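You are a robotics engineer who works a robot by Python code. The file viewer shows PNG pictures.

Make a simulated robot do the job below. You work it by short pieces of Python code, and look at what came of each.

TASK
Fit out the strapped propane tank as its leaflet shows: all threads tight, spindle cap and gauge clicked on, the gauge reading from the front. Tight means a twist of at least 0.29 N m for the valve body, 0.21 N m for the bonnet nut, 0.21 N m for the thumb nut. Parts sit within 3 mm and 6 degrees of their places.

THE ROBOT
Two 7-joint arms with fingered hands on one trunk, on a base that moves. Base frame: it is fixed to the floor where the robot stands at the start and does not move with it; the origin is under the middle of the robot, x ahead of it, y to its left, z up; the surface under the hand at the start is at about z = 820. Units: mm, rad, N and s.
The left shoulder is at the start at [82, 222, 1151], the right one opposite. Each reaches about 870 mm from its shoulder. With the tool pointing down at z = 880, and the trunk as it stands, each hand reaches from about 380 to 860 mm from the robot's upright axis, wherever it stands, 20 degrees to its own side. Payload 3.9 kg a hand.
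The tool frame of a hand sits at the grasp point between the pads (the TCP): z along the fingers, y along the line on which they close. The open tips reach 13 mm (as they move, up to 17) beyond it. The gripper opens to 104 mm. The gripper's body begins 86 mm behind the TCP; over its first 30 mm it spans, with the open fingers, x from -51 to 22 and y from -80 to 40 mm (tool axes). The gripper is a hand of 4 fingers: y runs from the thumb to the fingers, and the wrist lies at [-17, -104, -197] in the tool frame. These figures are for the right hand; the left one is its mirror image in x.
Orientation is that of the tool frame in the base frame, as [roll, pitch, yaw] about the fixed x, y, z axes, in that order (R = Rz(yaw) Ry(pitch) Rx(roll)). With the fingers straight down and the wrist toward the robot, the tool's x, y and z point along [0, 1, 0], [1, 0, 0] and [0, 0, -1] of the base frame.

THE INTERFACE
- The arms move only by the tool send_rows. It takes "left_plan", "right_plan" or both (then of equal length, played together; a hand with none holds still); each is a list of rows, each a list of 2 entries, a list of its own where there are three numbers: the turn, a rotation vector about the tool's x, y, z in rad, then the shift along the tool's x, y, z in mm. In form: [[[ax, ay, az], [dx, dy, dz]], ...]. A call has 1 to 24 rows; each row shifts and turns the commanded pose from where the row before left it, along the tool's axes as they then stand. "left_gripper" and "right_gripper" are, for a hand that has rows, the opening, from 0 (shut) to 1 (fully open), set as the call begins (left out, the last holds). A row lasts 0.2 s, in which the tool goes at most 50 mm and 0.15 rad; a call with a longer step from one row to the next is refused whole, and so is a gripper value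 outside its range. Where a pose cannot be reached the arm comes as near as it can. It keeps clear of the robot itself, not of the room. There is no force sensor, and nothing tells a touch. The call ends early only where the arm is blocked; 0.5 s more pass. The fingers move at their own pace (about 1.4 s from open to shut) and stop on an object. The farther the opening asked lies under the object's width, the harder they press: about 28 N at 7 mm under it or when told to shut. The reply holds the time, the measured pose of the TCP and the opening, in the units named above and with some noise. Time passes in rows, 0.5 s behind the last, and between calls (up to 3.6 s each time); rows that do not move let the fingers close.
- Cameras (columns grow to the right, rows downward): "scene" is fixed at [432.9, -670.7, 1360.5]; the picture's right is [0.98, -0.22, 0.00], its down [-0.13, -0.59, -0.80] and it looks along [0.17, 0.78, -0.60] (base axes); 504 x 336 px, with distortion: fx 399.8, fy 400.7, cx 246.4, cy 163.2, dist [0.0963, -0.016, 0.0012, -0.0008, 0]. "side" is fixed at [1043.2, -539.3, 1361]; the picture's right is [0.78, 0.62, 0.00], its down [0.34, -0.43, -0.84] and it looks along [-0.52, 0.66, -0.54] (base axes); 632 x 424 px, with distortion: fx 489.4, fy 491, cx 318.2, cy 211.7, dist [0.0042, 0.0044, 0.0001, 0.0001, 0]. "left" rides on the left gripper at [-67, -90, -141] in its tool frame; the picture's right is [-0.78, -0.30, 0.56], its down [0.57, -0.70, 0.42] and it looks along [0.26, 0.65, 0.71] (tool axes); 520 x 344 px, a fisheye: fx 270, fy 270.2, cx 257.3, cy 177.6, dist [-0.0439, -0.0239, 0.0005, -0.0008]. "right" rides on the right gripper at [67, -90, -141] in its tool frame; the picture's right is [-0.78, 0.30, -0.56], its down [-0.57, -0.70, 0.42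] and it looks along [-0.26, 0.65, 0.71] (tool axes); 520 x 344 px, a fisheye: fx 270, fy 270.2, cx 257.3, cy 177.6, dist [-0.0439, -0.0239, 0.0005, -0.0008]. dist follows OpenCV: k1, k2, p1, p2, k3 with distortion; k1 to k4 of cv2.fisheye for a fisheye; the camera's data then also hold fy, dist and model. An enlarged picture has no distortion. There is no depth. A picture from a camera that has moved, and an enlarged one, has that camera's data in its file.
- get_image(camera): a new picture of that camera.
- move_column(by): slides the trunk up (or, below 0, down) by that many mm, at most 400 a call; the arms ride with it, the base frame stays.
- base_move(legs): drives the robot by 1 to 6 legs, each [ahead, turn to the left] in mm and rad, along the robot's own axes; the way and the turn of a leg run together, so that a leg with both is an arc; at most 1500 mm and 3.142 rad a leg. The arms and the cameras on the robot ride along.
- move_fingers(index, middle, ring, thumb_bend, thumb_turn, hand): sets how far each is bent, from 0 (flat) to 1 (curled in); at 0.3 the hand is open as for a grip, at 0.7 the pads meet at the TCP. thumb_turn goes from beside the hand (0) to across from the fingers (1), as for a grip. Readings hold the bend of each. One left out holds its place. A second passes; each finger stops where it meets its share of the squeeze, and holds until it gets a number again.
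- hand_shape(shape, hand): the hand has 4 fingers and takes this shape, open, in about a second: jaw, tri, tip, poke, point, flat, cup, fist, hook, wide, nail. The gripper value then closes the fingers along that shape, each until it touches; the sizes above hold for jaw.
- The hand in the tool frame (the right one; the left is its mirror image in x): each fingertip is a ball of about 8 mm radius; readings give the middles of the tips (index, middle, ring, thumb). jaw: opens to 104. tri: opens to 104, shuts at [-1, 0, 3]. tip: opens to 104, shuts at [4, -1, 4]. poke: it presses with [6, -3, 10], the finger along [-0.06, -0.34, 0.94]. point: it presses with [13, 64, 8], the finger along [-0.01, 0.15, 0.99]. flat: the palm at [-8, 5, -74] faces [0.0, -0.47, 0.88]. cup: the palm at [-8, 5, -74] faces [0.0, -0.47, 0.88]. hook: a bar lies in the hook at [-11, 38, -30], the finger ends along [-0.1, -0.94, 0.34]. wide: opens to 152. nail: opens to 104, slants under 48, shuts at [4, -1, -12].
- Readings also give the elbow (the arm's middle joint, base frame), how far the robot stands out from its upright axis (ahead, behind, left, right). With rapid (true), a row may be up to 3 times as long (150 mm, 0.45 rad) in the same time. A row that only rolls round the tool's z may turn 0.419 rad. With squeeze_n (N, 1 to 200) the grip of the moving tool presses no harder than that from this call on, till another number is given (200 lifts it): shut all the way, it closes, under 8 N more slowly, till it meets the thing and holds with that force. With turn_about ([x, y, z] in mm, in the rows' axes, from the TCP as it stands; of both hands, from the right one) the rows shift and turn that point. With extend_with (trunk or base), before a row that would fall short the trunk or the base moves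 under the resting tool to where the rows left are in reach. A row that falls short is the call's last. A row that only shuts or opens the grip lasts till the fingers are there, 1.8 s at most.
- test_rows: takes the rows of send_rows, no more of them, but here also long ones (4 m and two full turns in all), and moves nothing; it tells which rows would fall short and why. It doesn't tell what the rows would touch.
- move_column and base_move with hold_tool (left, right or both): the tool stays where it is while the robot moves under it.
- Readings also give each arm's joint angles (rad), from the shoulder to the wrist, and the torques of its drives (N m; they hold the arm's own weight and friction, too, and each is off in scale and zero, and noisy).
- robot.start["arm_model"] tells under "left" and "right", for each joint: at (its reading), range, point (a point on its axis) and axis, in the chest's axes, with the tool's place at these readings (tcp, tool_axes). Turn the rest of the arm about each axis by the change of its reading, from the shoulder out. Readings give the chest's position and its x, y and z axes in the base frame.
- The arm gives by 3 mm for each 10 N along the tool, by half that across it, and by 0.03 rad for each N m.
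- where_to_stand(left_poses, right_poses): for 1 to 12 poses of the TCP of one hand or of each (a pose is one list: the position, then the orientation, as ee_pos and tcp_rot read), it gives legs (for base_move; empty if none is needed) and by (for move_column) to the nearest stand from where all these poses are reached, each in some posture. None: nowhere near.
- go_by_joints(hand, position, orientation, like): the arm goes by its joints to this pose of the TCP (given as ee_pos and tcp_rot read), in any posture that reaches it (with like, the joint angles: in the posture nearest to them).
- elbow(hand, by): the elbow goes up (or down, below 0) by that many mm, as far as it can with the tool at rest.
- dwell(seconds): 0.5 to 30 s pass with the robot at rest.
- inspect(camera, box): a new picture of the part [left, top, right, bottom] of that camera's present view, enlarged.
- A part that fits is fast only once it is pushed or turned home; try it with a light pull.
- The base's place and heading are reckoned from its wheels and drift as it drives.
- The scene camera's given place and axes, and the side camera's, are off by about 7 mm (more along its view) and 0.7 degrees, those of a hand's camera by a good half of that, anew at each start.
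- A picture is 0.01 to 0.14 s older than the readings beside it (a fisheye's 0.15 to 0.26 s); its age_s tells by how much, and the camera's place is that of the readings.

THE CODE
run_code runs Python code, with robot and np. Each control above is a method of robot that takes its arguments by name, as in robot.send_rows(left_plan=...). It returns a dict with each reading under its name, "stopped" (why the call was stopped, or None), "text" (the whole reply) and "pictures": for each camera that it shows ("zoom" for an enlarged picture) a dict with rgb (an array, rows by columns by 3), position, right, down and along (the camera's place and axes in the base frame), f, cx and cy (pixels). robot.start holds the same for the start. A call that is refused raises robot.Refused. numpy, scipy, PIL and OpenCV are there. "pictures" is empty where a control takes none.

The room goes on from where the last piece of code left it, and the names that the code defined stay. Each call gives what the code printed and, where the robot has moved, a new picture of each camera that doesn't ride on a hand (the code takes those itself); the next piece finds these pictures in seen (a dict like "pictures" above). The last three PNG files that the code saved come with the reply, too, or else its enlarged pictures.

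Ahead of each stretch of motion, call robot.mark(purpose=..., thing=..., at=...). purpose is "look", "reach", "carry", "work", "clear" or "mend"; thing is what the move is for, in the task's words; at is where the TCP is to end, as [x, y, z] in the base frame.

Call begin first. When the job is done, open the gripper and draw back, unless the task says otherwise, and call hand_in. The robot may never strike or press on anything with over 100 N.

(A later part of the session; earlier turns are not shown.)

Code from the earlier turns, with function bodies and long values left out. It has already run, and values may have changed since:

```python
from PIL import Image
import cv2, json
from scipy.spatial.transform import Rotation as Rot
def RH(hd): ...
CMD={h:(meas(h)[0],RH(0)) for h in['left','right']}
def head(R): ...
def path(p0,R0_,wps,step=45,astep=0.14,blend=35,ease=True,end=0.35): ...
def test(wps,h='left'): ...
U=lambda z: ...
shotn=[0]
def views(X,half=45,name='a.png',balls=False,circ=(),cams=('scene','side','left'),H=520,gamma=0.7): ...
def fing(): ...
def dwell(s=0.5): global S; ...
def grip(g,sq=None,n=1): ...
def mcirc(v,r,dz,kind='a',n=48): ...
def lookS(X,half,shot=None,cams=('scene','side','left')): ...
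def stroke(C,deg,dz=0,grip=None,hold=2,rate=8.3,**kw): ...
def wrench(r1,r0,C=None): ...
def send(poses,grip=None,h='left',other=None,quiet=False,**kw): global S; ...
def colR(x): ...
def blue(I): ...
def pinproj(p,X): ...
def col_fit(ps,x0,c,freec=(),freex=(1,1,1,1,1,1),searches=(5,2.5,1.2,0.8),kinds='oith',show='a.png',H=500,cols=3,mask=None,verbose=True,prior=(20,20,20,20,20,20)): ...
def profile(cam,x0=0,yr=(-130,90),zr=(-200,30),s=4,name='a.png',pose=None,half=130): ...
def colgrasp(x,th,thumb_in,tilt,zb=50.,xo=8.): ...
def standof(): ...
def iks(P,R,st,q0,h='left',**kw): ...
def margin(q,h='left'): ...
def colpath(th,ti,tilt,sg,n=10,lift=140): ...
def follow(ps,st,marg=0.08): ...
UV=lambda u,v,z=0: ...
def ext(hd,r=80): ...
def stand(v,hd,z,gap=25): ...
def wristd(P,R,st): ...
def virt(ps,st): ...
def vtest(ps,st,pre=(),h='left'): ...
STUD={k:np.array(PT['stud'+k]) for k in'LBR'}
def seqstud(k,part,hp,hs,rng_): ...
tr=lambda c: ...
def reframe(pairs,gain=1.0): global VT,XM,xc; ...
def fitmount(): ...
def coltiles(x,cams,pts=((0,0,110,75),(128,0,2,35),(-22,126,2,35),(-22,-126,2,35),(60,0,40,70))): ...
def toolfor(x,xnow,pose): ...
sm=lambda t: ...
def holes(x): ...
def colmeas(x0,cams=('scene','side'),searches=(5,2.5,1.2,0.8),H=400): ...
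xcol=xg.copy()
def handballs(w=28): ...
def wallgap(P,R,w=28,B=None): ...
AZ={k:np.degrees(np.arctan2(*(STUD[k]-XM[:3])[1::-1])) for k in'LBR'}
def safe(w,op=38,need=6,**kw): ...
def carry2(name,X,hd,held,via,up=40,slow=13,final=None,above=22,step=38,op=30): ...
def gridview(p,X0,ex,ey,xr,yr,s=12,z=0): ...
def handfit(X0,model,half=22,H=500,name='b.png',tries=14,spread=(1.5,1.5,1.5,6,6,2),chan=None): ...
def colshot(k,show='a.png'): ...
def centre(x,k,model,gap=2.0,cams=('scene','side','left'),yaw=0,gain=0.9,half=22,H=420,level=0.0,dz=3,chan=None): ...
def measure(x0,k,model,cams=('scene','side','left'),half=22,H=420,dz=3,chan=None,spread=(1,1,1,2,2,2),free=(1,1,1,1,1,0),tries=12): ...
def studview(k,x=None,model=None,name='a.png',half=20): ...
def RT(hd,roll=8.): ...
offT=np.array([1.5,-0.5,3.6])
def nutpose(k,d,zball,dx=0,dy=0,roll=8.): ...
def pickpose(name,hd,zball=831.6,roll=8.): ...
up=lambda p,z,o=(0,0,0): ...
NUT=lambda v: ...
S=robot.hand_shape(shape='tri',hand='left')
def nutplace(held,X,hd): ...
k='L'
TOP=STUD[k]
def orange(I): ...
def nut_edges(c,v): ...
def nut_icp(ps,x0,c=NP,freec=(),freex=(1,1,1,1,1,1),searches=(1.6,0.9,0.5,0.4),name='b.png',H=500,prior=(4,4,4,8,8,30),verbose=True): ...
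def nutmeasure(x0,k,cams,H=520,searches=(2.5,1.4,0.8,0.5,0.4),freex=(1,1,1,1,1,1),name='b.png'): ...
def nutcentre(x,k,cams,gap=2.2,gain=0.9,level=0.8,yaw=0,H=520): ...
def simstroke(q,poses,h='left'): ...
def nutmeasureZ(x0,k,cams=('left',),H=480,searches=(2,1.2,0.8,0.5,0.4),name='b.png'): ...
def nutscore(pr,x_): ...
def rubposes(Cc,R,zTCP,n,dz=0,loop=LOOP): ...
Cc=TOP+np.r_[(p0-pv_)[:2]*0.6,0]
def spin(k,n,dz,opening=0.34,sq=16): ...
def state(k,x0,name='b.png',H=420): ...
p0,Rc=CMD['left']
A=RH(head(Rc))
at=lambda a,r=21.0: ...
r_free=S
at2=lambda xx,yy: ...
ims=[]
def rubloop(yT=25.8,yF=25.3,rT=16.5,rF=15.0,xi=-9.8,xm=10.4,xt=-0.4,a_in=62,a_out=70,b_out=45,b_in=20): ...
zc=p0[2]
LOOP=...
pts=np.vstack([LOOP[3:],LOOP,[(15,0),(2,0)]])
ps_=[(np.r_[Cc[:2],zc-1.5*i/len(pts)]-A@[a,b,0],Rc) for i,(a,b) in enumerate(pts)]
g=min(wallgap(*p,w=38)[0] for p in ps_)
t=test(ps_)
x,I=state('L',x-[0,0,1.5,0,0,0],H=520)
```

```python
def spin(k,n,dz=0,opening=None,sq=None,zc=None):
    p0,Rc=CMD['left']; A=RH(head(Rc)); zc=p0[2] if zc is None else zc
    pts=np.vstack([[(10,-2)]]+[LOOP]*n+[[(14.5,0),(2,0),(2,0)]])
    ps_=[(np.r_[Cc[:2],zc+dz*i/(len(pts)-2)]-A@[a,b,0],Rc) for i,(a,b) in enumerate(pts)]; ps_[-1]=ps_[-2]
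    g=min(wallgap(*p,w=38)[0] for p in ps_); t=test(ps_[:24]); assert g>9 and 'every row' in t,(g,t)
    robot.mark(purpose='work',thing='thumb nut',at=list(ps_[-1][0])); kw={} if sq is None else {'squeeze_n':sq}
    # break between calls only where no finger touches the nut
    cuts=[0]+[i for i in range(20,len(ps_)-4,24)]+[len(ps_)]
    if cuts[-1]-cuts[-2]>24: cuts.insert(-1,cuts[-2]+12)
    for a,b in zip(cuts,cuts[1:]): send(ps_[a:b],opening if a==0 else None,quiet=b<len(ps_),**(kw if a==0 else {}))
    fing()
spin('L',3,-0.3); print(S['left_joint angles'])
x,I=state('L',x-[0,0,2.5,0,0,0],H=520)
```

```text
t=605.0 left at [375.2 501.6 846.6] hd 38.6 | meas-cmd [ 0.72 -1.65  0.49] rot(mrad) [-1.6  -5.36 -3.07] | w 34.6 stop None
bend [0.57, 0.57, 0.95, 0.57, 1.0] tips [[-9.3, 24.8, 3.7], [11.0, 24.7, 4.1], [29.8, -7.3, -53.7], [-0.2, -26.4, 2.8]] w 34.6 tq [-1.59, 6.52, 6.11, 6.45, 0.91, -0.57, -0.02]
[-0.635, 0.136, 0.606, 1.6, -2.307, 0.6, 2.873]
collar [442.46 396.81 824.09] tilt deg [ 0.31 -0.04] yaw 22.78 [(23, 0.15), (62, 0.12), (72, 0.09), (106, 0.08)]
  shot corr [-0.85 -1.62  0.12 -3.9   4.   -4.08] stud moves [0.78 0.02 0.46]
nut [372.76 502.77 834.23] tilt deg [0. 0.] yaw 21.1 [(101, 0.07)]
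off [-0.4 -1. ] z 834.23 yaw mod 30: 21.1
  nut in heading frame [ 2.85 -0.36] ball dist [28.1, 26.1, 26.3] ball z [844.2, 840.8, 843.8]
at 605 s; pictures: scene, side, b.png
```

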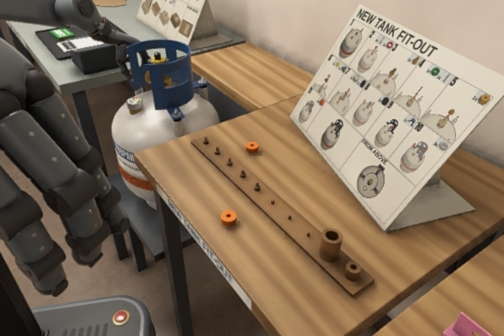

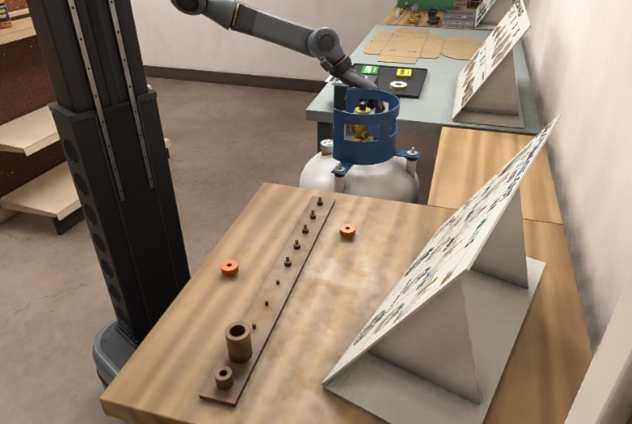

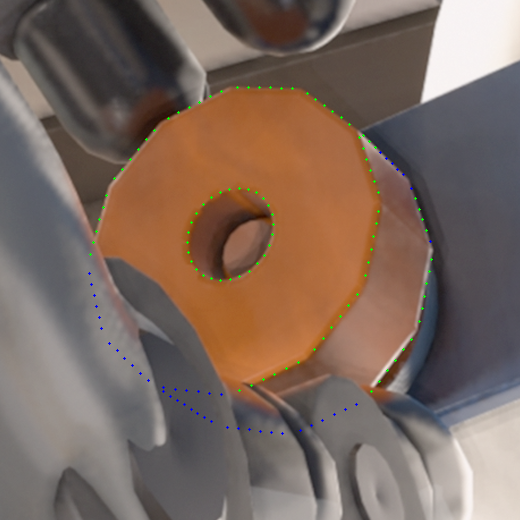

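```python
def holeview(k,x,name='a.png',depths=(3.1,4.3,5.5)):
    p=lookS(x[:3]+U(15),8,shotn[0],('left',))['left']; s=760/p['rgb'].shape[0]; I=cv2.resize((255*(p['rgb']/255.)**0.6).astype(np.uint8),None,fx=s,fy=s,interpolation=cv2.INTER_CUBIC); v=p['position']-x[:3]
    for (r,z),col in zip([(4.38,16)]+[(3.0,16-d_) for d_ in depths],[(0,255,0),(255,0,255),(0,255,255),(0,0,255)]):
        for u in pinproj(p,mcirc(v,r,z,n=40)[0]+x[:3])[0]: cv2.circle(I,tuple(np.round((u+.5)*s-.5).astype(int).tolist()),2,col,-1)
    Image.fromarray(I).save(name)
holeview('L',x)
views(np.r_[TOP[:2],838],22,name='b.png',cams=('scene',),H=600);
```

```text
at 605 s; pictures: a.png, b.png
```

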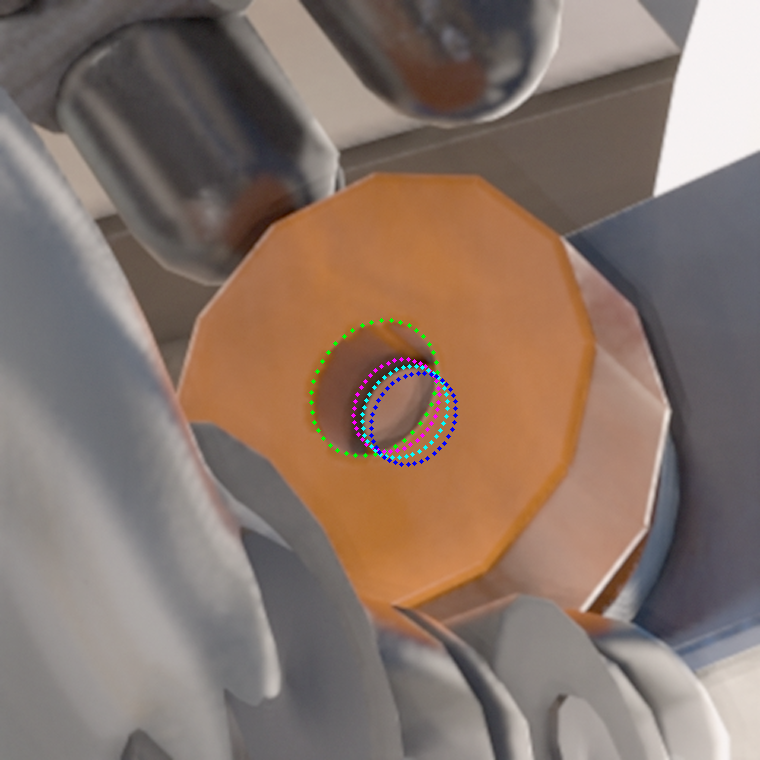

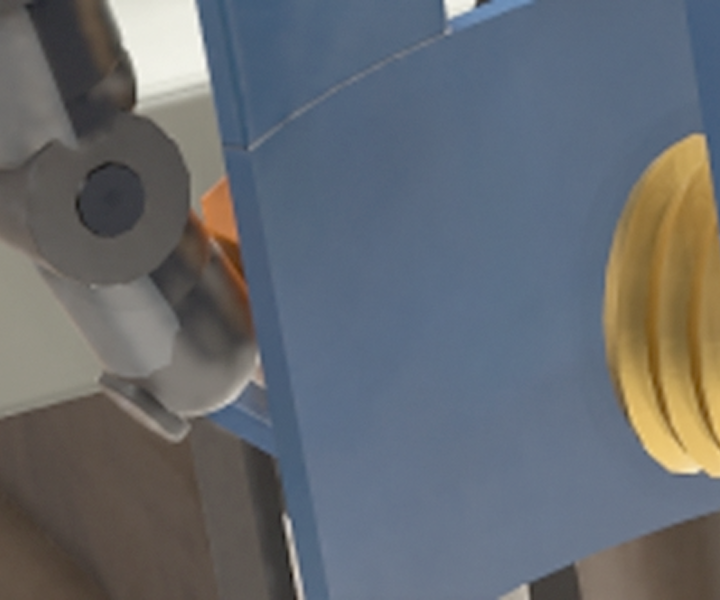

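```python
spin('L',2,0); print(S['left_joint angles'])
x,I=state('L',x-[0,0,0.8,0,0,0],H=420); holeview('L',x,depths=(2.0,3.1,4.3))
```

```text
t=611.4 left at [373.3 502.5 848.1] hd 38.8 | meas-cmd [-1.18 -0.75  1.99] rot(mrad) [-1.6  -5.36 -0.07] | w 36.2 stop None
bend [0.56, 0.57, 0.95, 0.56, 1.0] tips [[-9.6, 25.7, 3.9], [10.1, 24.7, 3.5], [29.8, -7.3, -53.7], [0.6, -26.1, 2.8]] w 36.2 tq [-0.84, 6.24, 5.32, 6.41, 0.93, -0.55, -0.01]
[-0.635, 0.129, 0.614, 1.604, -2.3, 0.606, 2.857]
collar [440.28 397.68 824.76] tilt deg [ 0.27 -0.15] yaw 22.72 [(23, 0.28), (60, 0.11), (74, 0.1), (104, 0.08)]
  shot corr [ 1.02 -3.5   0.89 -5.77  2.84 -3.56] stud moves [ 2.9  -0.93 -0.01]
nut [372.73 502.74 832.92] tilt deg [0. 0.] yaw 53.2 [(105, 0.06)]
off [-0.43 -1.03] z 832.92 yaw mod 30: 23.2
  nut in heading frame [1.69 0.09] ball dist [28.2, 25.8, 26.2] ball z [844.0, 841.6, 843.8]
at 611 s; pictures: scene, side, b.png, a.png
```

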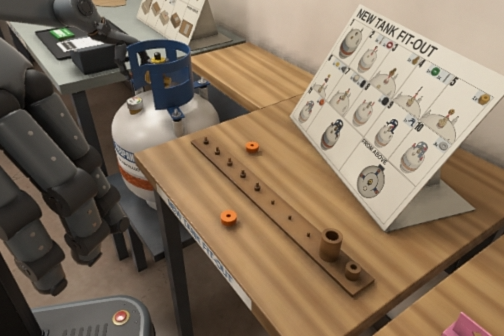

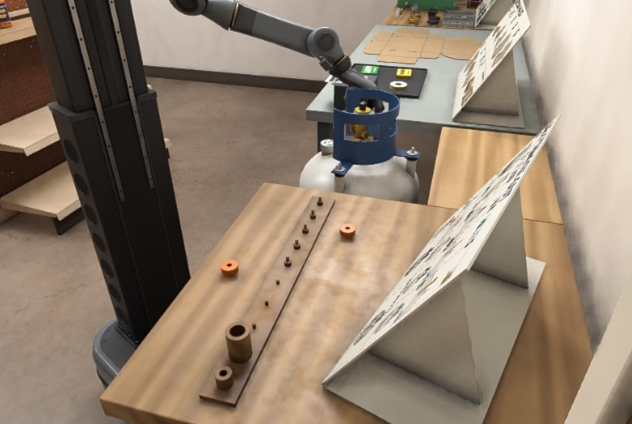

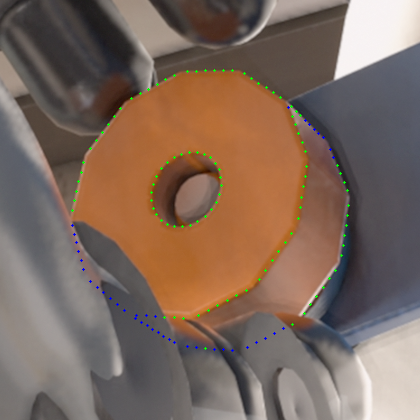

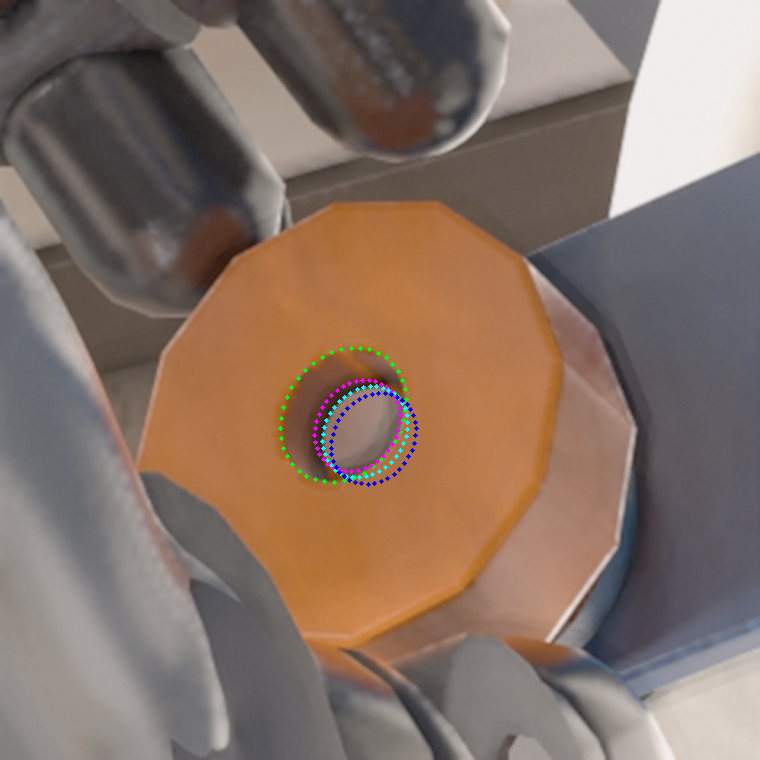

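```python
offG2=np.array([2.2,-0.9,3.6])
def grippose(k,d,zball=842.4):
    R=RT(AZ[k]-90+d); return np.r_[Cc[:2],zball+dzc_]-R@offG2,R
dzc_=0.0
def tighten(k,d0,d1,sq=24,opening=0.42,zball=842.4,rate=7.5):
    """wind back open to d0, grip, turn to d1; leaves the grip shut"""
    global r_open
    Pa=grippose(k,d0,zball); ps_=path(*CMD['left'],[Pa],astep=0.14,step=10); Pb=grippose(k,d1,zball)
    g=min(wallgap(*p,w=44)[0] for p in ps_+[Pb]); t=test(ps_[1::2]+[Pa,grippose(k,(d0+d1)/2,zball),Pb]); assert g>6 and 'every row' in t,(g,t)
    robot.mark(purpose='work',thing='thumb nut',at=list(Pb[0]))
    send(ps_,opening,quiet=True); r_open=S; grip(0.0,sq,n=3); r1=S; print(S['left_joint angles'])
    stroke(Cc,d1-d0,dz=-0.1,rate=rate,hold=1); fing(); print(S['left_joint angles'])
y0=np.degrees(x[5]/100)%30
tighten('L',16,-18)
r_t=S; xg_,I=state('L',x-[0,0,0,0,0,np.radians(25)*100],H=480); print('was',y0)
```

```text
t=614.3 left at [375.4 504.7 848.5] hd 48.9 | meas-cmd [0.32 0.32 2.23] rot(mrad) [-0.69  0.1   2.42] | w 20.9 stop None
bend [0.64, 0.64, 0.98, 0.6, 1.0] tips [[-8.0, 15.9, 4.5], [10.8, 16.3, 3.6], [29.9, -6.7, -58.2], [0.1, -22.7, 2.5]] w 20.9 tq [-0.93, 4.91, 3.95, 6.79, 0.91, -0.57, -0.03]
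[-0.55, -0.045, 0.749, 1.681, -2.555, 0.668, 3.012]
t=616.2 left at [375.2 503.2 846.8] hd 14.8 | meas-cmd [ 0.68 -0.21  0.63] rot(mrad) [ 4.67 -3.47  0.55] | w 18.8 stop None
bend [0.64, 0.65, 1.0, 0.6, 1.0] tips [[-8.2, 15.5, 3.9], [11.0, 15.1, 4.5], [30.2, -4.5, -64.3], [0.1, -22.7, 2.5]] w 18.8 tq [-1.45, 7.54, 6.25, 5.58, 0.7, -0.04, 0.04]
[-0.635, 0.321, 0.517, 1.435, -1.827, 0.679, 2.267]
collar [443.59 397.52 825.18] tilt deg [-0.09  0.16] yaw 22.93 [(15, 0.14), (36, 0.11), (63, 0.09), (84, 0.07)]
  shot corr [ 0.9   0.34 -0.29  2.08 -1.5  -0.54] stud moves [-0.15 -0.66 -0.11]
nut [372.17 503.06 833.41] tilt deg [0. 0.] yaw 52.4 [(83, 0.05)]
off [-0.99 -0.7 ] z 833.41 yaw mod 30: 22.4
  nut in heading frame [ 0.88 -1.18] ball dist [19.2, 18.8, 21.5] ball z [845.1, 841.8, 845.1]
was 23.223756745316216
at 616 s; pictures: scene, side, b.png
```

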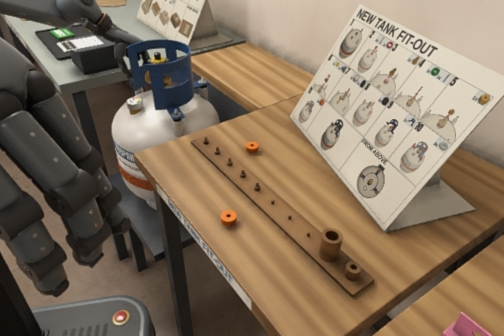

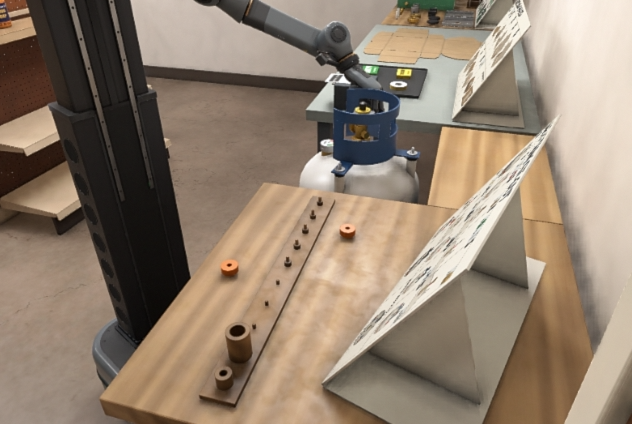

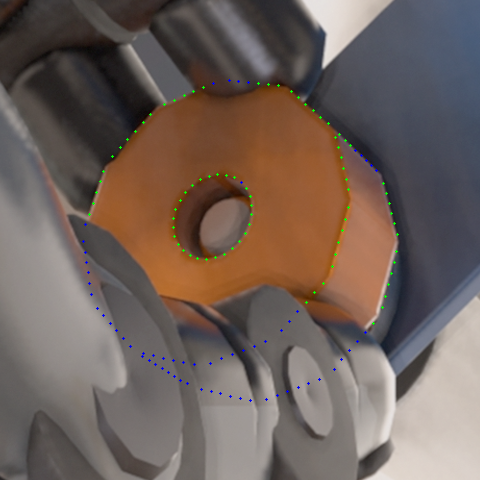

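```python
def twistnow(r1,r0):
    w=wrench(r1,r0,np.r_[STUD[k][:2],842.]); e=lambda r:Rot.from_euler('xyz',r['left_tcp_rot']).as_matrix()
    print('  wrist twist mrad',(1000*Rot.from_matrix(e(r1)@e(r0).T).as_rotvec()).round(1)); return w
send([CMD['left']]*2,0.42,quiet=True); r_base=S; twistnow(r_t,r_base)
x,I=state('L',xg_,H=420,name='c.png')
tighten('L',16,-18); r_t=S; twistnow(r_t,r_base)
xg_,I=state('L',x,H=480)
```

```text
hand pushes: F [-0.54 -0.48 -0.69] M [0.01 0.05 0.05] +- [0.22 0.22 0.14] resid [ 0.19 -0.15  0.2   0.1  -0.05  0.01  0.  ]
  wrist twist mrad [0. 0. 0.]
collar [443.46 397.43 825.42] tilt deg [-0.08  0.04] yaw 22.90 [(18, 0.15), (38, 0.09), (64, 0.08), (83, 0.07)]
  shot corr [ 0.78 -0.04 -0.03  0.1  -0.86 -0.3 ] stud moves [-0.01 -0.59 -0.24]
nut [372.64 503.39 832.4 ] tilt deg [0. 0.] yaw 81.4 [(121, 0.05)]
off [-0.52 -0.38] z 832.40 yaw mod 30: 21.4
  nut in heading frame [ 0.66 -0.91] ball dist [31.5, 32.6, 30.4] ball z [845.7, 842.3, 845.0]
t=621.4 left at [374.8 502.7 847.9] hd 48.7 | meas-cmd [-0.28 -1.68  1.63] rot(mrad) [ 1.51  0.84 -1.42] | w 17.4 stop None
bend [0.65, 0.63, 1.0, 0.6, 1.0] tips [[-8.6, 13.8, 4.0], [10.5, 16.8, 4.1], [29.7, -5.8, -62.3], [-0.3, -19.9, 2.3]] w 17.4 tq [-0.92, 5.36, 5.68, 7.35, 0.66, -0.8, -0.07]
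[-0.548, -0.051, 0.749, 1.682, -2.557, 0.667, 3.005]
t=622.9 left at [373.9 500.9 847.8] hd 15.3 | meas-cmd [-0.62 -2.51  1.63] rot(mrad) [ 3.2  -1.8   8.27] | w 17.2 stop None
bend [0.65, 0.64, 1.0, 0.6, 1.0] tips [[-8.6, 13.8, 4.0], [10.5, 16.8, 4.1], [30.4, -5.0, -64.8], [-0.3, -19.9, 2.3]] w 17.2 tq [-0.94, 8.78, 7.44, 5.19, 0.87, -0.69, -0.07]
[-0.635, 0.314, 0.518, 1.438, -1.834, 0.677, 2.272]
hand pushes: F [ 0.61  2.78 -1.2 ] M [-0.1  -0.06 -0.06] +- [0.22 0.22 0.14] resid [ 0.22  0.03  0.08 -0.36  0.08  0.01 -0.  ]
  wrist twist mrad [-1.5  1.7  7.7]
collar [438.57 394.84 825.3 ] tilt deg [-0.08 -0.04] yaw 20.25 [(15, 0.23), (35, 0.08), (61, 0.08), (82, 0.06)]
  shot corr [  3.96  -4.33   0.52 -21.84 -23.71 -34.09] stud moves [-0.06 -1.14 -0.01]
nut [372.33 503.09 833.06] tilt deg [0. 0.] yaw 82.9 [(87, 0.06)]
off [-0.83 -0.68] z 833.06 yaw mod 30: 22.9
  nut in heading frame [ 2.54 -0.49] ball dist [18.4, 18.8, 19.7] ball z [844.1, 841.4, 844.5]
at 623 s; pictures: scene, side, c.png, b.png
```

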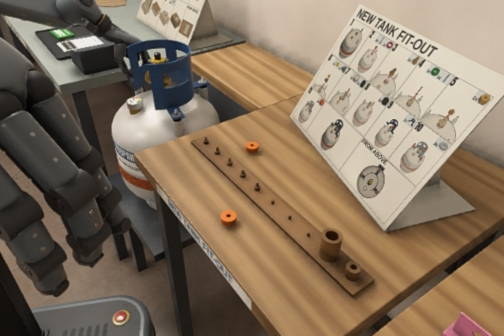

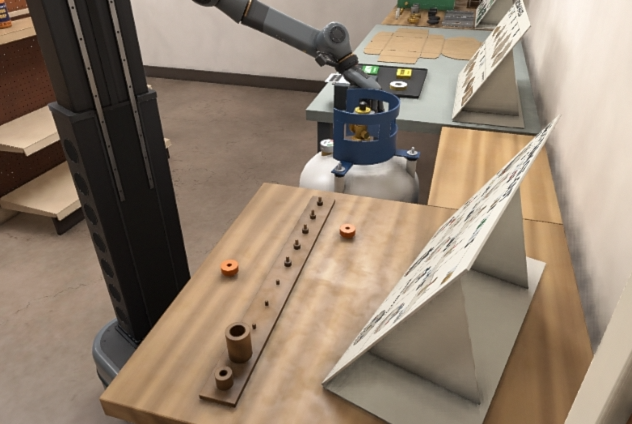

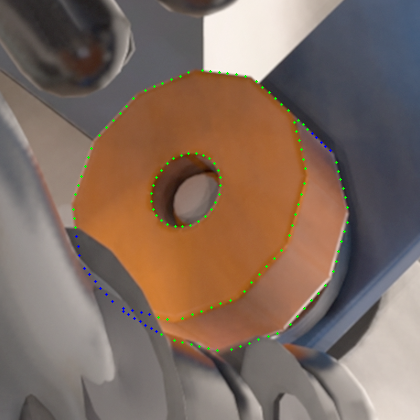

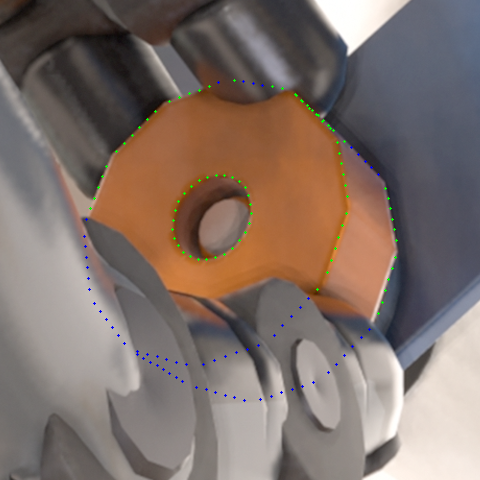

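```python
dwell(0.5); r_t=S; twistnow(r_t,r_base)
xk=colmeas(xcol.copy(),H=300); print('collar moved',xk-xcol)
xg_,I=state('L',xg_,H=480)
```

```text
t=623.4 left at [373.9 500.9 847.8] hd 15.1 | meas-cmd [-0.62 -2.51  1.63] rot(mrad) [2.69 0.11 6.  ] | w 17.2 stop None
hand pushes: F [-0.74  2.66 -0.68] M [-0.03 -0.08  0.  ] +- [0.22 0.22 0.14] resid [ 0.06 -0.49  0.13 -0.18  0.06 -0.   -0.  ]
  wrist twist mrad [-2.   3.6  5.5]
collar [443.53 396.83 825.21] tilt deg [-0.05  0.02] yaw 22.93 [(238, 0.14), (50, 0.14), (32, 0.11), (23, 0.11), (256, 0.13), (43, 0.19), (46, 0.09), (43, 0.09)]
{'B': [0.9, 0.9, -20.0], 'L': [0.8, 0.5, -20.0], 'R': [1.3, 0.8, -19.8]}
collar moved [ 0.01 -0.06  0.05 -0.01  0.01 -0.01]
collar [443.51 397.91 825.15] tilt deg [-0.07 -0.04] yaw 22.85 [(13, 0.23), (35, 0.08), (59, 0.08), (82, 0.07)]
  shot corr [ 1.1  -0.55 -0.47 -1.5  -0.79 -0.73] stud moves [-0.15 -1.14  0.1 ]
nut [372.05 502.98 833.33] tilt deg [0. 0.] yaw 79.6 [(88, 0.07)]
off [-1.11 -0.79] z 833.33 yaw mod 30: 19.6
  nut in heading frame [ 2.48 -0.34] ball dist [18.3, 18.7, 19.8] ball z [844.2, 841.5, 844.6]
at 623 s; pictures: scene, side, a.png, b.png
```

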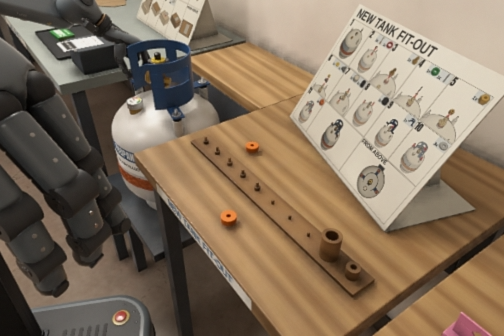

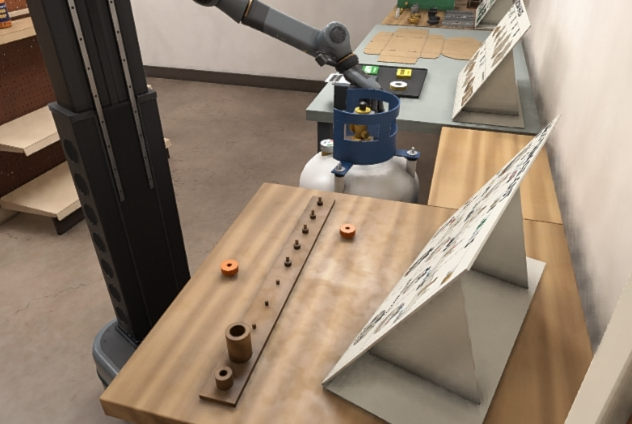

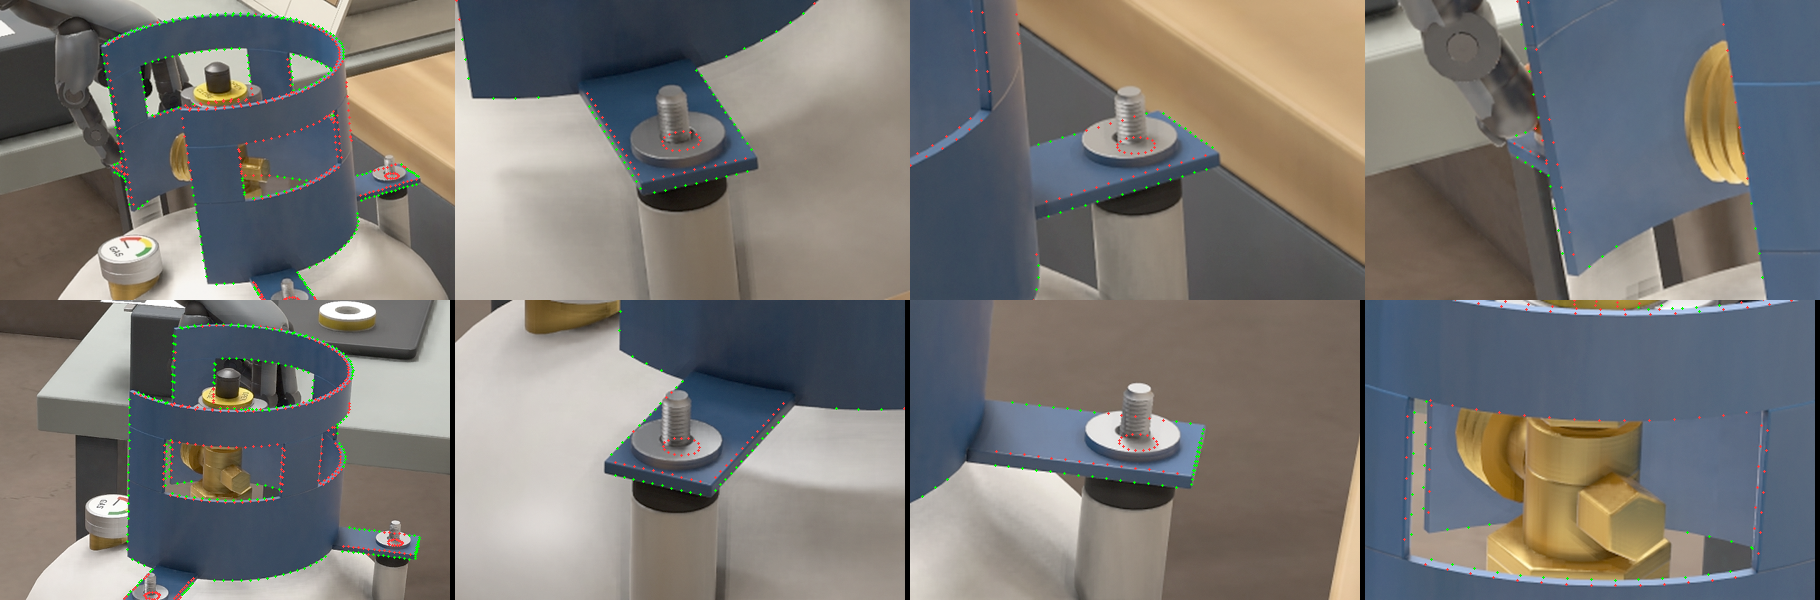

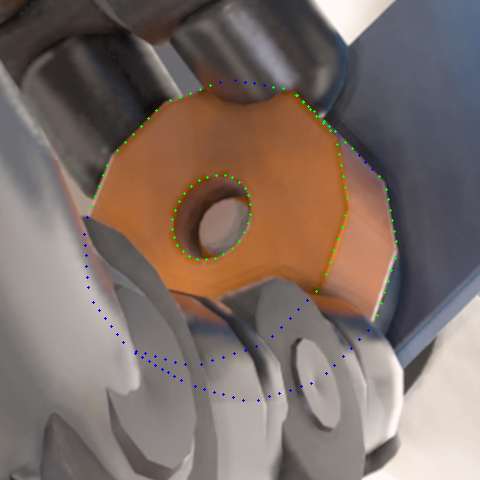

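```python
def tighten(k,d0,d1,sq=24,opening=0.42,zball=842.4,rate=7.5):
    """open, wind back to d0, grip, turn to d1; leaves the grip shut"""
    Pa=grippose(k,d0,zball); ps_=[CMD['left']]*(2 if S['left_gripper_width']<28 else 0)+path(*CMD['left'],[Pa],astep=0.145,step=10,end=0.8); Pb=grippose(k,d1,zball)
    g=min(wallgap(*p,w=44)[0] for p in ps_+[Pb]); t=test(ps_[1::2]+[Pa,grippose(k,(d0+d1)/2,zball),Pb]); assert g>6 and 'every row' in t,(g,t)
    robot.mark(purpose='work',thing='thumb nut',at=list(Pb[0]))
    send(ps_,opening,quiet=True); send([CMD['left']]*3,0.0,squeeze_n=sq,quiet=True)
    stroke(Cc,d1-d0,dz=-0.1,rate=rate,hold=3); fing()
tighten('L',16,-18); r_t=S; twistnow(r_t,r_base)
xg_,I=state('L',xg_,H=480)
```

```text
t=630.2 left at [375.1 501.4 846.8] hd 14.8 | meas-cmd [ 0.58 -2.01  0.63] rot(mrad) [-0.17 -4.75 -0.44] | w 16.4 stop None
bend [0.64, 0.64, 1.0, 0.6, 1.0] tips [[-7.8, 15.2, 4.1], [11.0, 16.0, 4.3], [30.5, -5.1, -64.0], [-1.0, -20.8, 3.5]] w 16.4 tq [-0.82, 8.58, 8.57, 6.53, 1.12, -0.82, -0.09]
hand pushes: F [-0.17  2.65  2.55] M [ 0.01 -0.07 -0.05] +- [0.22 0.22 0.14] resid [ 0.16 -0.89  0.33 -0.05  0.03  0.   -0.  ]
  wrist twist mrad [-4.8 -1.3 -1. ]
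collar [442.6  398.75 823.97] tilt deg [-0.1   0.05] yaw 22.87 [(13, 0.16), (35, 0.09), (66, 0.07), (83, 0.07)]
  shot corr [ 1.4  -1.86 -1.09  0.03 -1.48 -0.53] stud moves [ 0.79 -1.96  1.24]
nut [372.11 503.04 833.24] tilt deg [0. 0.] yaw 74.4 [(87, 0.06)]
off [-1.04 -0.73] z 833.24 yaw mod 30: 14.4
  nut in heading frame [ 2.23 -0.49] ball dist [18.9, 18.4, 20.6] ball z [843.9, 841.0, 843.4]
at 630 s; pictures: scene, side, b.png
```

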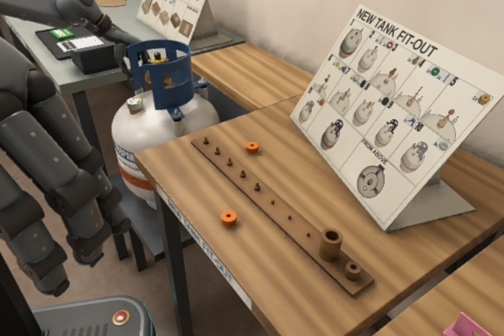

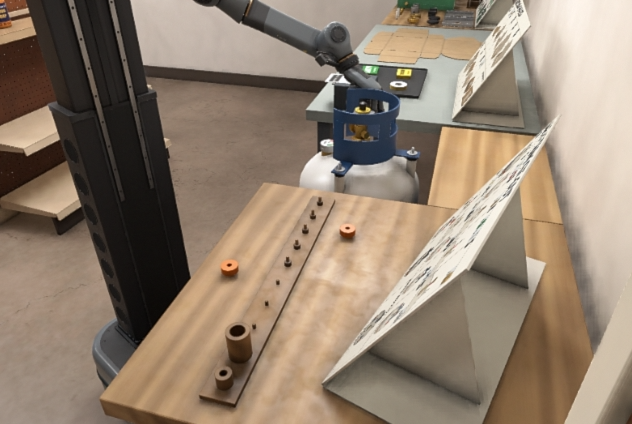

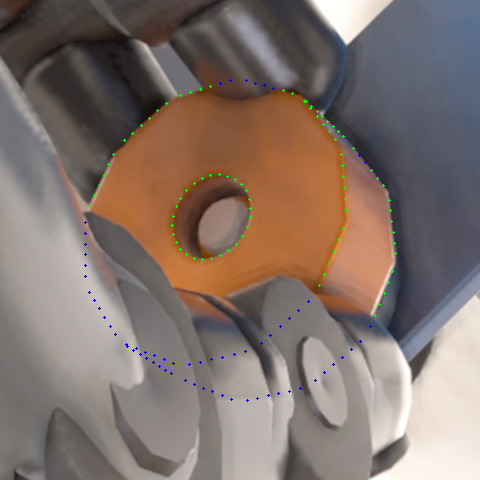

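```python
tighten('L',16,1); r_t=S
xg_,I=state('L',xg_,H=480)
```

```text
t=636.8 left at [374.  502.8 846.7] hd 34.0 | meas-cmd [-0.91 -1.11  0.53] rot(mrad) [-1.36 -0.43  4.24] | w 16.6 stop None
bend [0.64, 0.65, 1.0, 0.6, 1.0] tips [[-8.1, 15.2, 5.5], [11.5, 15.1, 2.9], [30.6, -5.5, -64.6], [0.2, -20.9, 2.4]] w 16.6 tq [-2.27, 4.39, 3.83, 6.54, 0.86, 0.19, -0.07]
collar [443.27 397.58 825.16] tilt deg [ 0.16 -0.01] yaw 22.65 [(15, 0.25), (52, 0.07), (64, 0.11), (97, 0.07)]
  shot corr [ 0.62 -0.24 -0.21 -3.38  0.68 -5.06] stud moves [-0.26 -0.97 -0.35]
nut [372.48 502.78 832.79] tilt deg [0. 0.] yaw 91.7 [(87, 0.07)]
off [-0.68 -0.99] z 832.79 yaw mod 30: 1.7
  nut in heading frame [ 1.24 -0.96] ball dist [19.0, 18.8, 20.0] ball z [842.9, 842.8, 845.1]
at 637 s; pictures: scene, side, b.png
```

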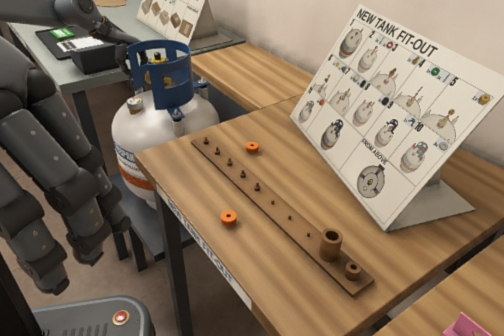

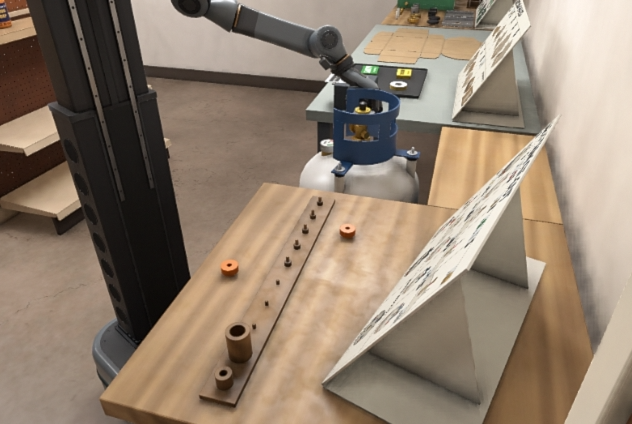

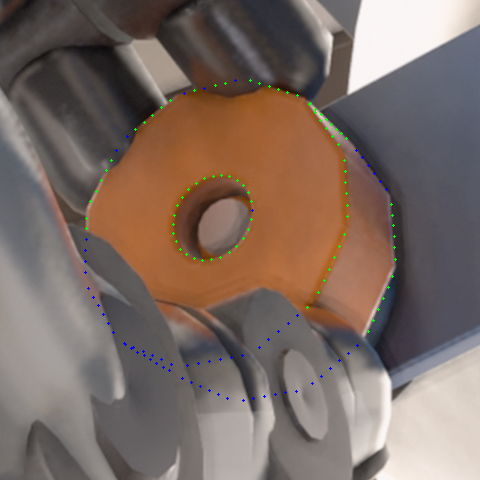

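```python
stroke(Cc,-19,dz=-0.1,rate=7.5,hold=3); fing(); r_t=S; twistnow(r_t,r_base)
xg_,I=state('L',xg_,H=420); holeview('L',xg_,depths=(2.0,3.1,4.3))
```

```text
t=638.3 left at [374.2 502.5 846.6] hd 14.9 | meas-cmd [-0.32 -0.91  0.53] rot(mrad) [ 5.38 -2.26  1.41] | w 16.6 stop None
bend [0.64, 0.66, 1.0, 0.6, 1.0] tips [[-7.6, 14.8, 3.5], [10.8, 14.4, 2.8], [30.6, -5.5, -64.6], [-0.1, -22.2, 2.3]] w 16.6 tq [-1.54, 6.93, 5.05, 5.57, 0.67, 0.42, 0.03]
hand pushes: F [-0.71 -2.42 -1.16] M [ 0.02  0.04 -0.02] +- [0.22 0.22 0.14] resid [ 0.09 -0.04  0.1   0.11 -0.04  0.01  0.  ]
  wrist twist mrad [0.7 1.2 0.9]
collar [443.39 396.94 825.3 ] tilt deg [-0.09  0.01] yaw 22.85 [(15, 0.17), (36, 0.08), (62, 0.08), (83, 0.07)]
  shot corr [ 0.39 -0.12  0.01 -0.71 -1.31 -0.72] stud moves [-0.03 -0.17 -0.07]
nut [372.21 503.11 832.96] tilt deg [0. 0.] yaw 104.7 [(92, 0.06)]
off [-0.95 -0.65] z 832.96 yaw mod 30: 14.7
  nut in heading frame [ 0.68 -1.35] ball dist [18.3, 18.5, 20.9] ball z [845.0, 843.2, 845.0]
at 638 s; pictures: scene, side, b.png, a.png
```

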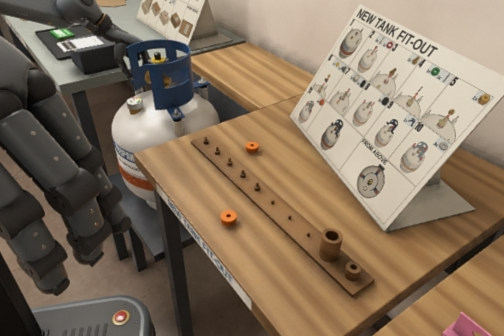

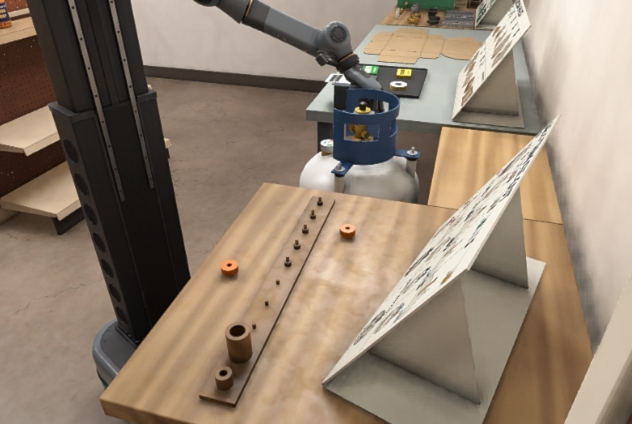

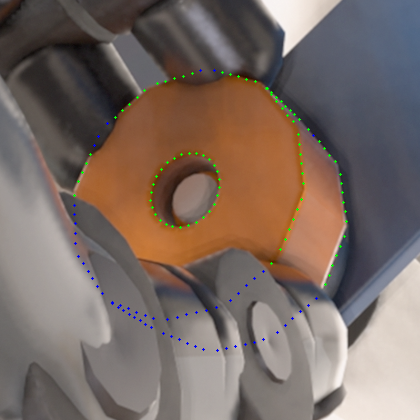

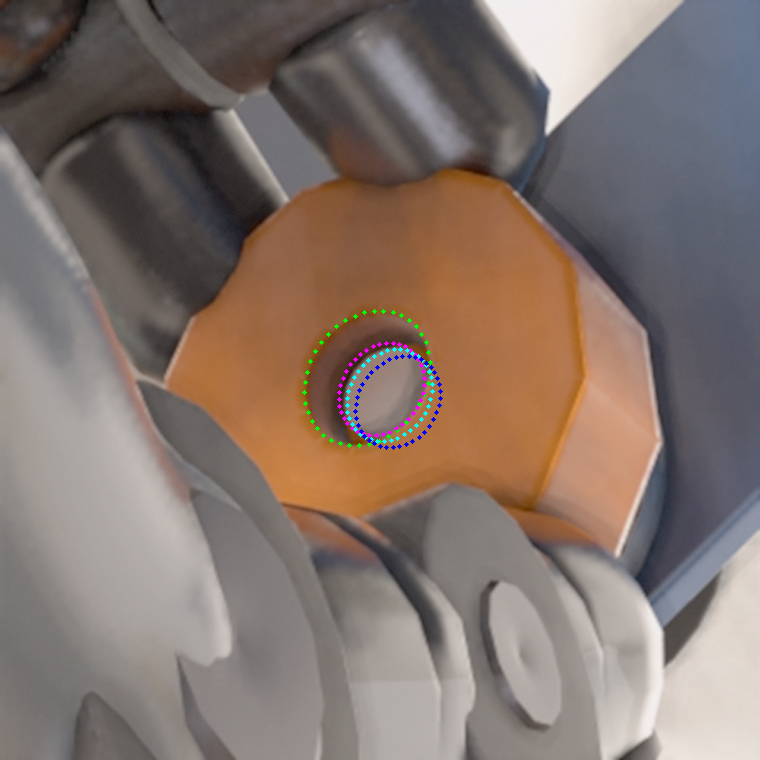

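```python
r_a=S; p0,Rc=CMD['left']
send([(p0+U(z),Rc) for z in(2,4,4,4)]); fing(); wrench(S,r_a)
xp,I=state('L',xg_,H=420); holeview('L',xp,depths=(2.0,3.1,4.3))
```

```text
t=639.2 left at [373.8 502.3 847.2] hd 14.8 | meas-cmd [-0.72 -1.11 -2.87] rot(mrad) [ 3.66  0.36 -0.  ] | w 16.3 stop None
bend [0.63, 0.65, 1.0, 0.6, 1.0] tips [[-8.8, 16.5, 5.1], [10.8, 15.1, 4.1], [30.6, -5.5, -64.6], [-0.1, -21.2, 3.7]] w 16.3 tq [-1.67, 7.35, 6.61, 7.45, 1.61, 0.33, 0.06]
hand pushes: F [-2.16 -0.4   7.82] M [ 0.02 -0.19 -0.05] +- [0.22 0.22 0.15] resid [-0.38 -0.81 -0.11 -0.2   0.13 -0.03 -0.01]
collar [442.98 398.28 824.86] tilt deg [-0.15 -0.01] yaw 22.86 [(15, 0.23), (36, 0.11), (63, 0.11), (83, 0.07)]
  shot corr [ 1.48 -1.26 -0.61 -1.1  -2.07  0.14] stud moves [ 0.4  -1.53  0.52]
nut [372.17 503.08 832.96] tilt deg [0. 0.] yaw 103.5 [(88, 0.05)]
off [-0.98 -0.69] z 832.96 yaw mod 30: 13.5
  nut in heading frame [ 1.   -1.01] ball dist [20.4, 18.5, 20.2] ball z [844.1, 842.5, 844.3]
at 639 s; pictures: scene, side, b.png, a.png
```

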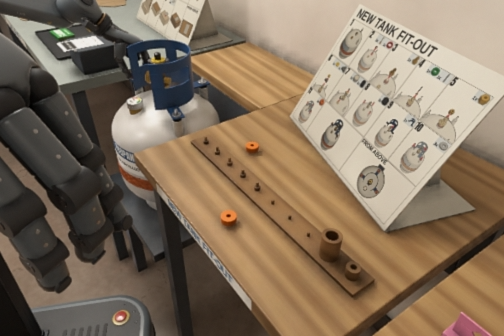

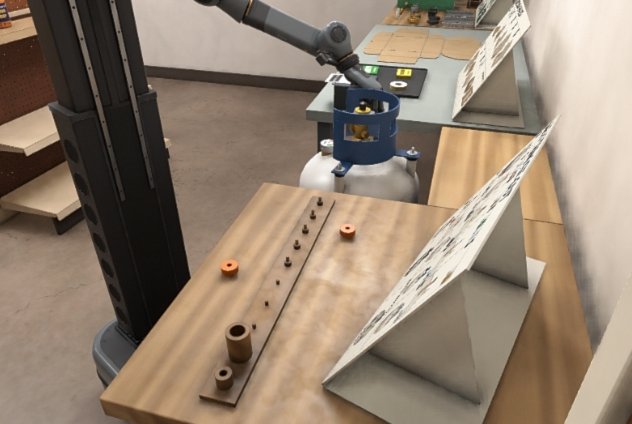

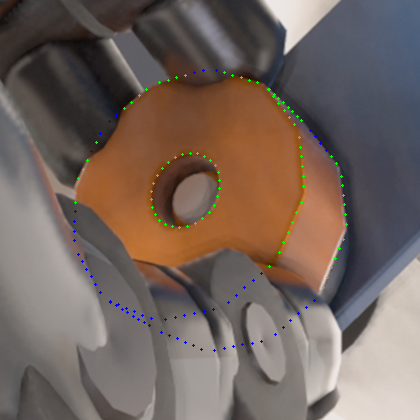

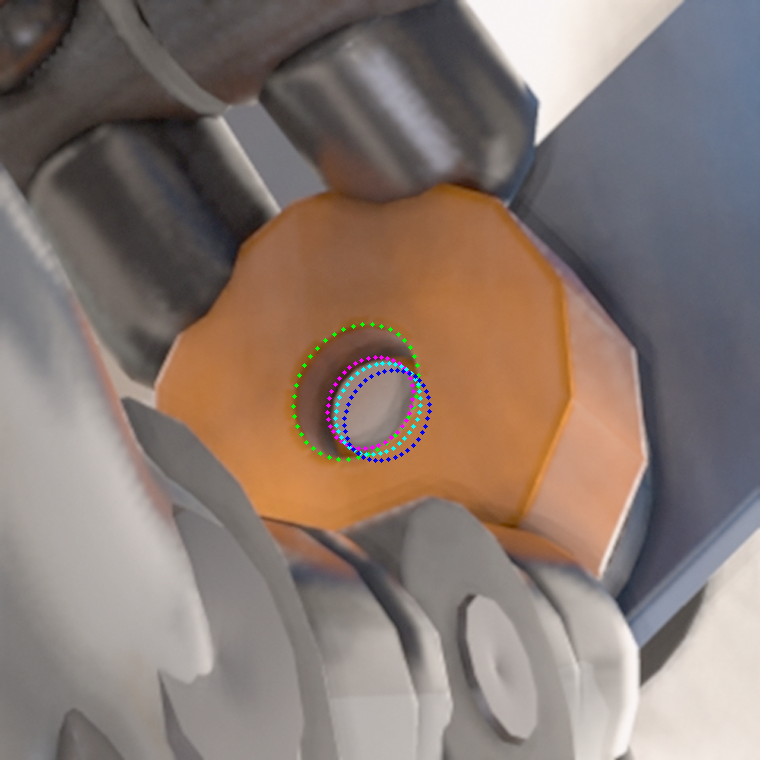

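```python
def spin(k,n,d=6,dz=0,zball=843.0,opening=0.34,sq=16):
    R=RT(AZ[k]-90+d); A=RH(head(R)); zc=zball+dzc_-(R@offT)[2]; p0,Rc=CMD['left']
    P0=(np.r_[Cc[:2],zc]-A@[2,0,0],R); lead=[]
    if np.linalg.norm(P0[0]-p0)>2.5 or abs(head(Rc)-head(R))>1: lead=[(np.r_[p0[:2],zc],Rc)]*(2 if S['left_gripper_width']<28 else 0)+path(np.r_[p0[:2],zc],Rc,[P0],astep=0.145,step=10,end=1.0)
    pts=np.vstack([[(10,-2)]]+[LOOP]*n+[[(14.5,0),(2,0),(2,0)]])
    ps_=[(np.r_[Cc[:2],zc+dz*i/(len(pts)-2)]-A@[a,b,0],R) for i,(a,b) in enumerate(pts)]; ps_[-1]=ps_[-2]
    free=[len(lead)+i+1 for i,q_ in enumerate(pts) if tuple(q_) in((16.5,-6),(-26,-18),(-29.5,7))]; ps_=lead+ps_
    g=min(wallgap(*p,w=38)[0] for p in ps_); t=test(ps_[:24]); assert g>9 and 'every row' in t,(g,t)
    robot.mark(purpose='work',thing='thumb nut',at=list(ps_[-1][0])); a=0
    while a<len(ps_):   # calls break only where no finger touches the nut
        b=len(ps_) if len(ps_)-a<=24 else max(f for f in free if f<=a+24)
        send(ps_[a:b],opening if a==0 else None,quiet=b<len(ps_),**({'squeeze_n':sq} if a==0 else {})); a=b
    fing()
spin('L',2); print(S['left_joint angles'])
x,I=state('L',xp,H=420); holeview('L',x,depths=(1.0,2.0,3.1))
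```

```text
t=646.8 left at [374.2 501.7 848.1] hd 38.9 | meas-cmd [-0.28 -1.55  1.33] rot(mrad) [ 1.48 -0.84  1.26] | w 35.3 stop None
bend [0.57, 0.56, 0.95, 0.56, 1.0] tips [[-9.1, 25.2, 3.8], [11.1, 25.5, 4.6], [30.4, -6.6, -54.4], [-1.1, -26.2, 2.3]] w 35.3 tq [-1.64, 6.03, 5.47, 6.45, 0.82, -0.6, -0.02]
[-0.637, 0.134, 0.607, 1.611, -2.325, 0.607, 2.889]
collar [440.3  399.73 823.29] tilt deg [ 0.1 -0.1] yaw 22.71 [(19, 0.28), (56, 0.09), (65, 0.07), (99, 0.09)]
  shot corr [ 2.52 -3.94 -1.61 -4.18  0.19 -3.02] stud moves [ 2.85 -3.05  1.72]
nut [372.22 502.28 833.58] tilt deg [0. 0.] yaw 100.9 [(105, 0.07)]
off [-0.94 -1.49] z 833.58 yaw mod 30: 10.9
  nut in heading frame [5.42 0.1 ] ball dist [29.2, 25.9, 27.2] ball z [845.6, 841.9, 846.1]
at 647 s; pictures: scene, side, b.png, a.png
```

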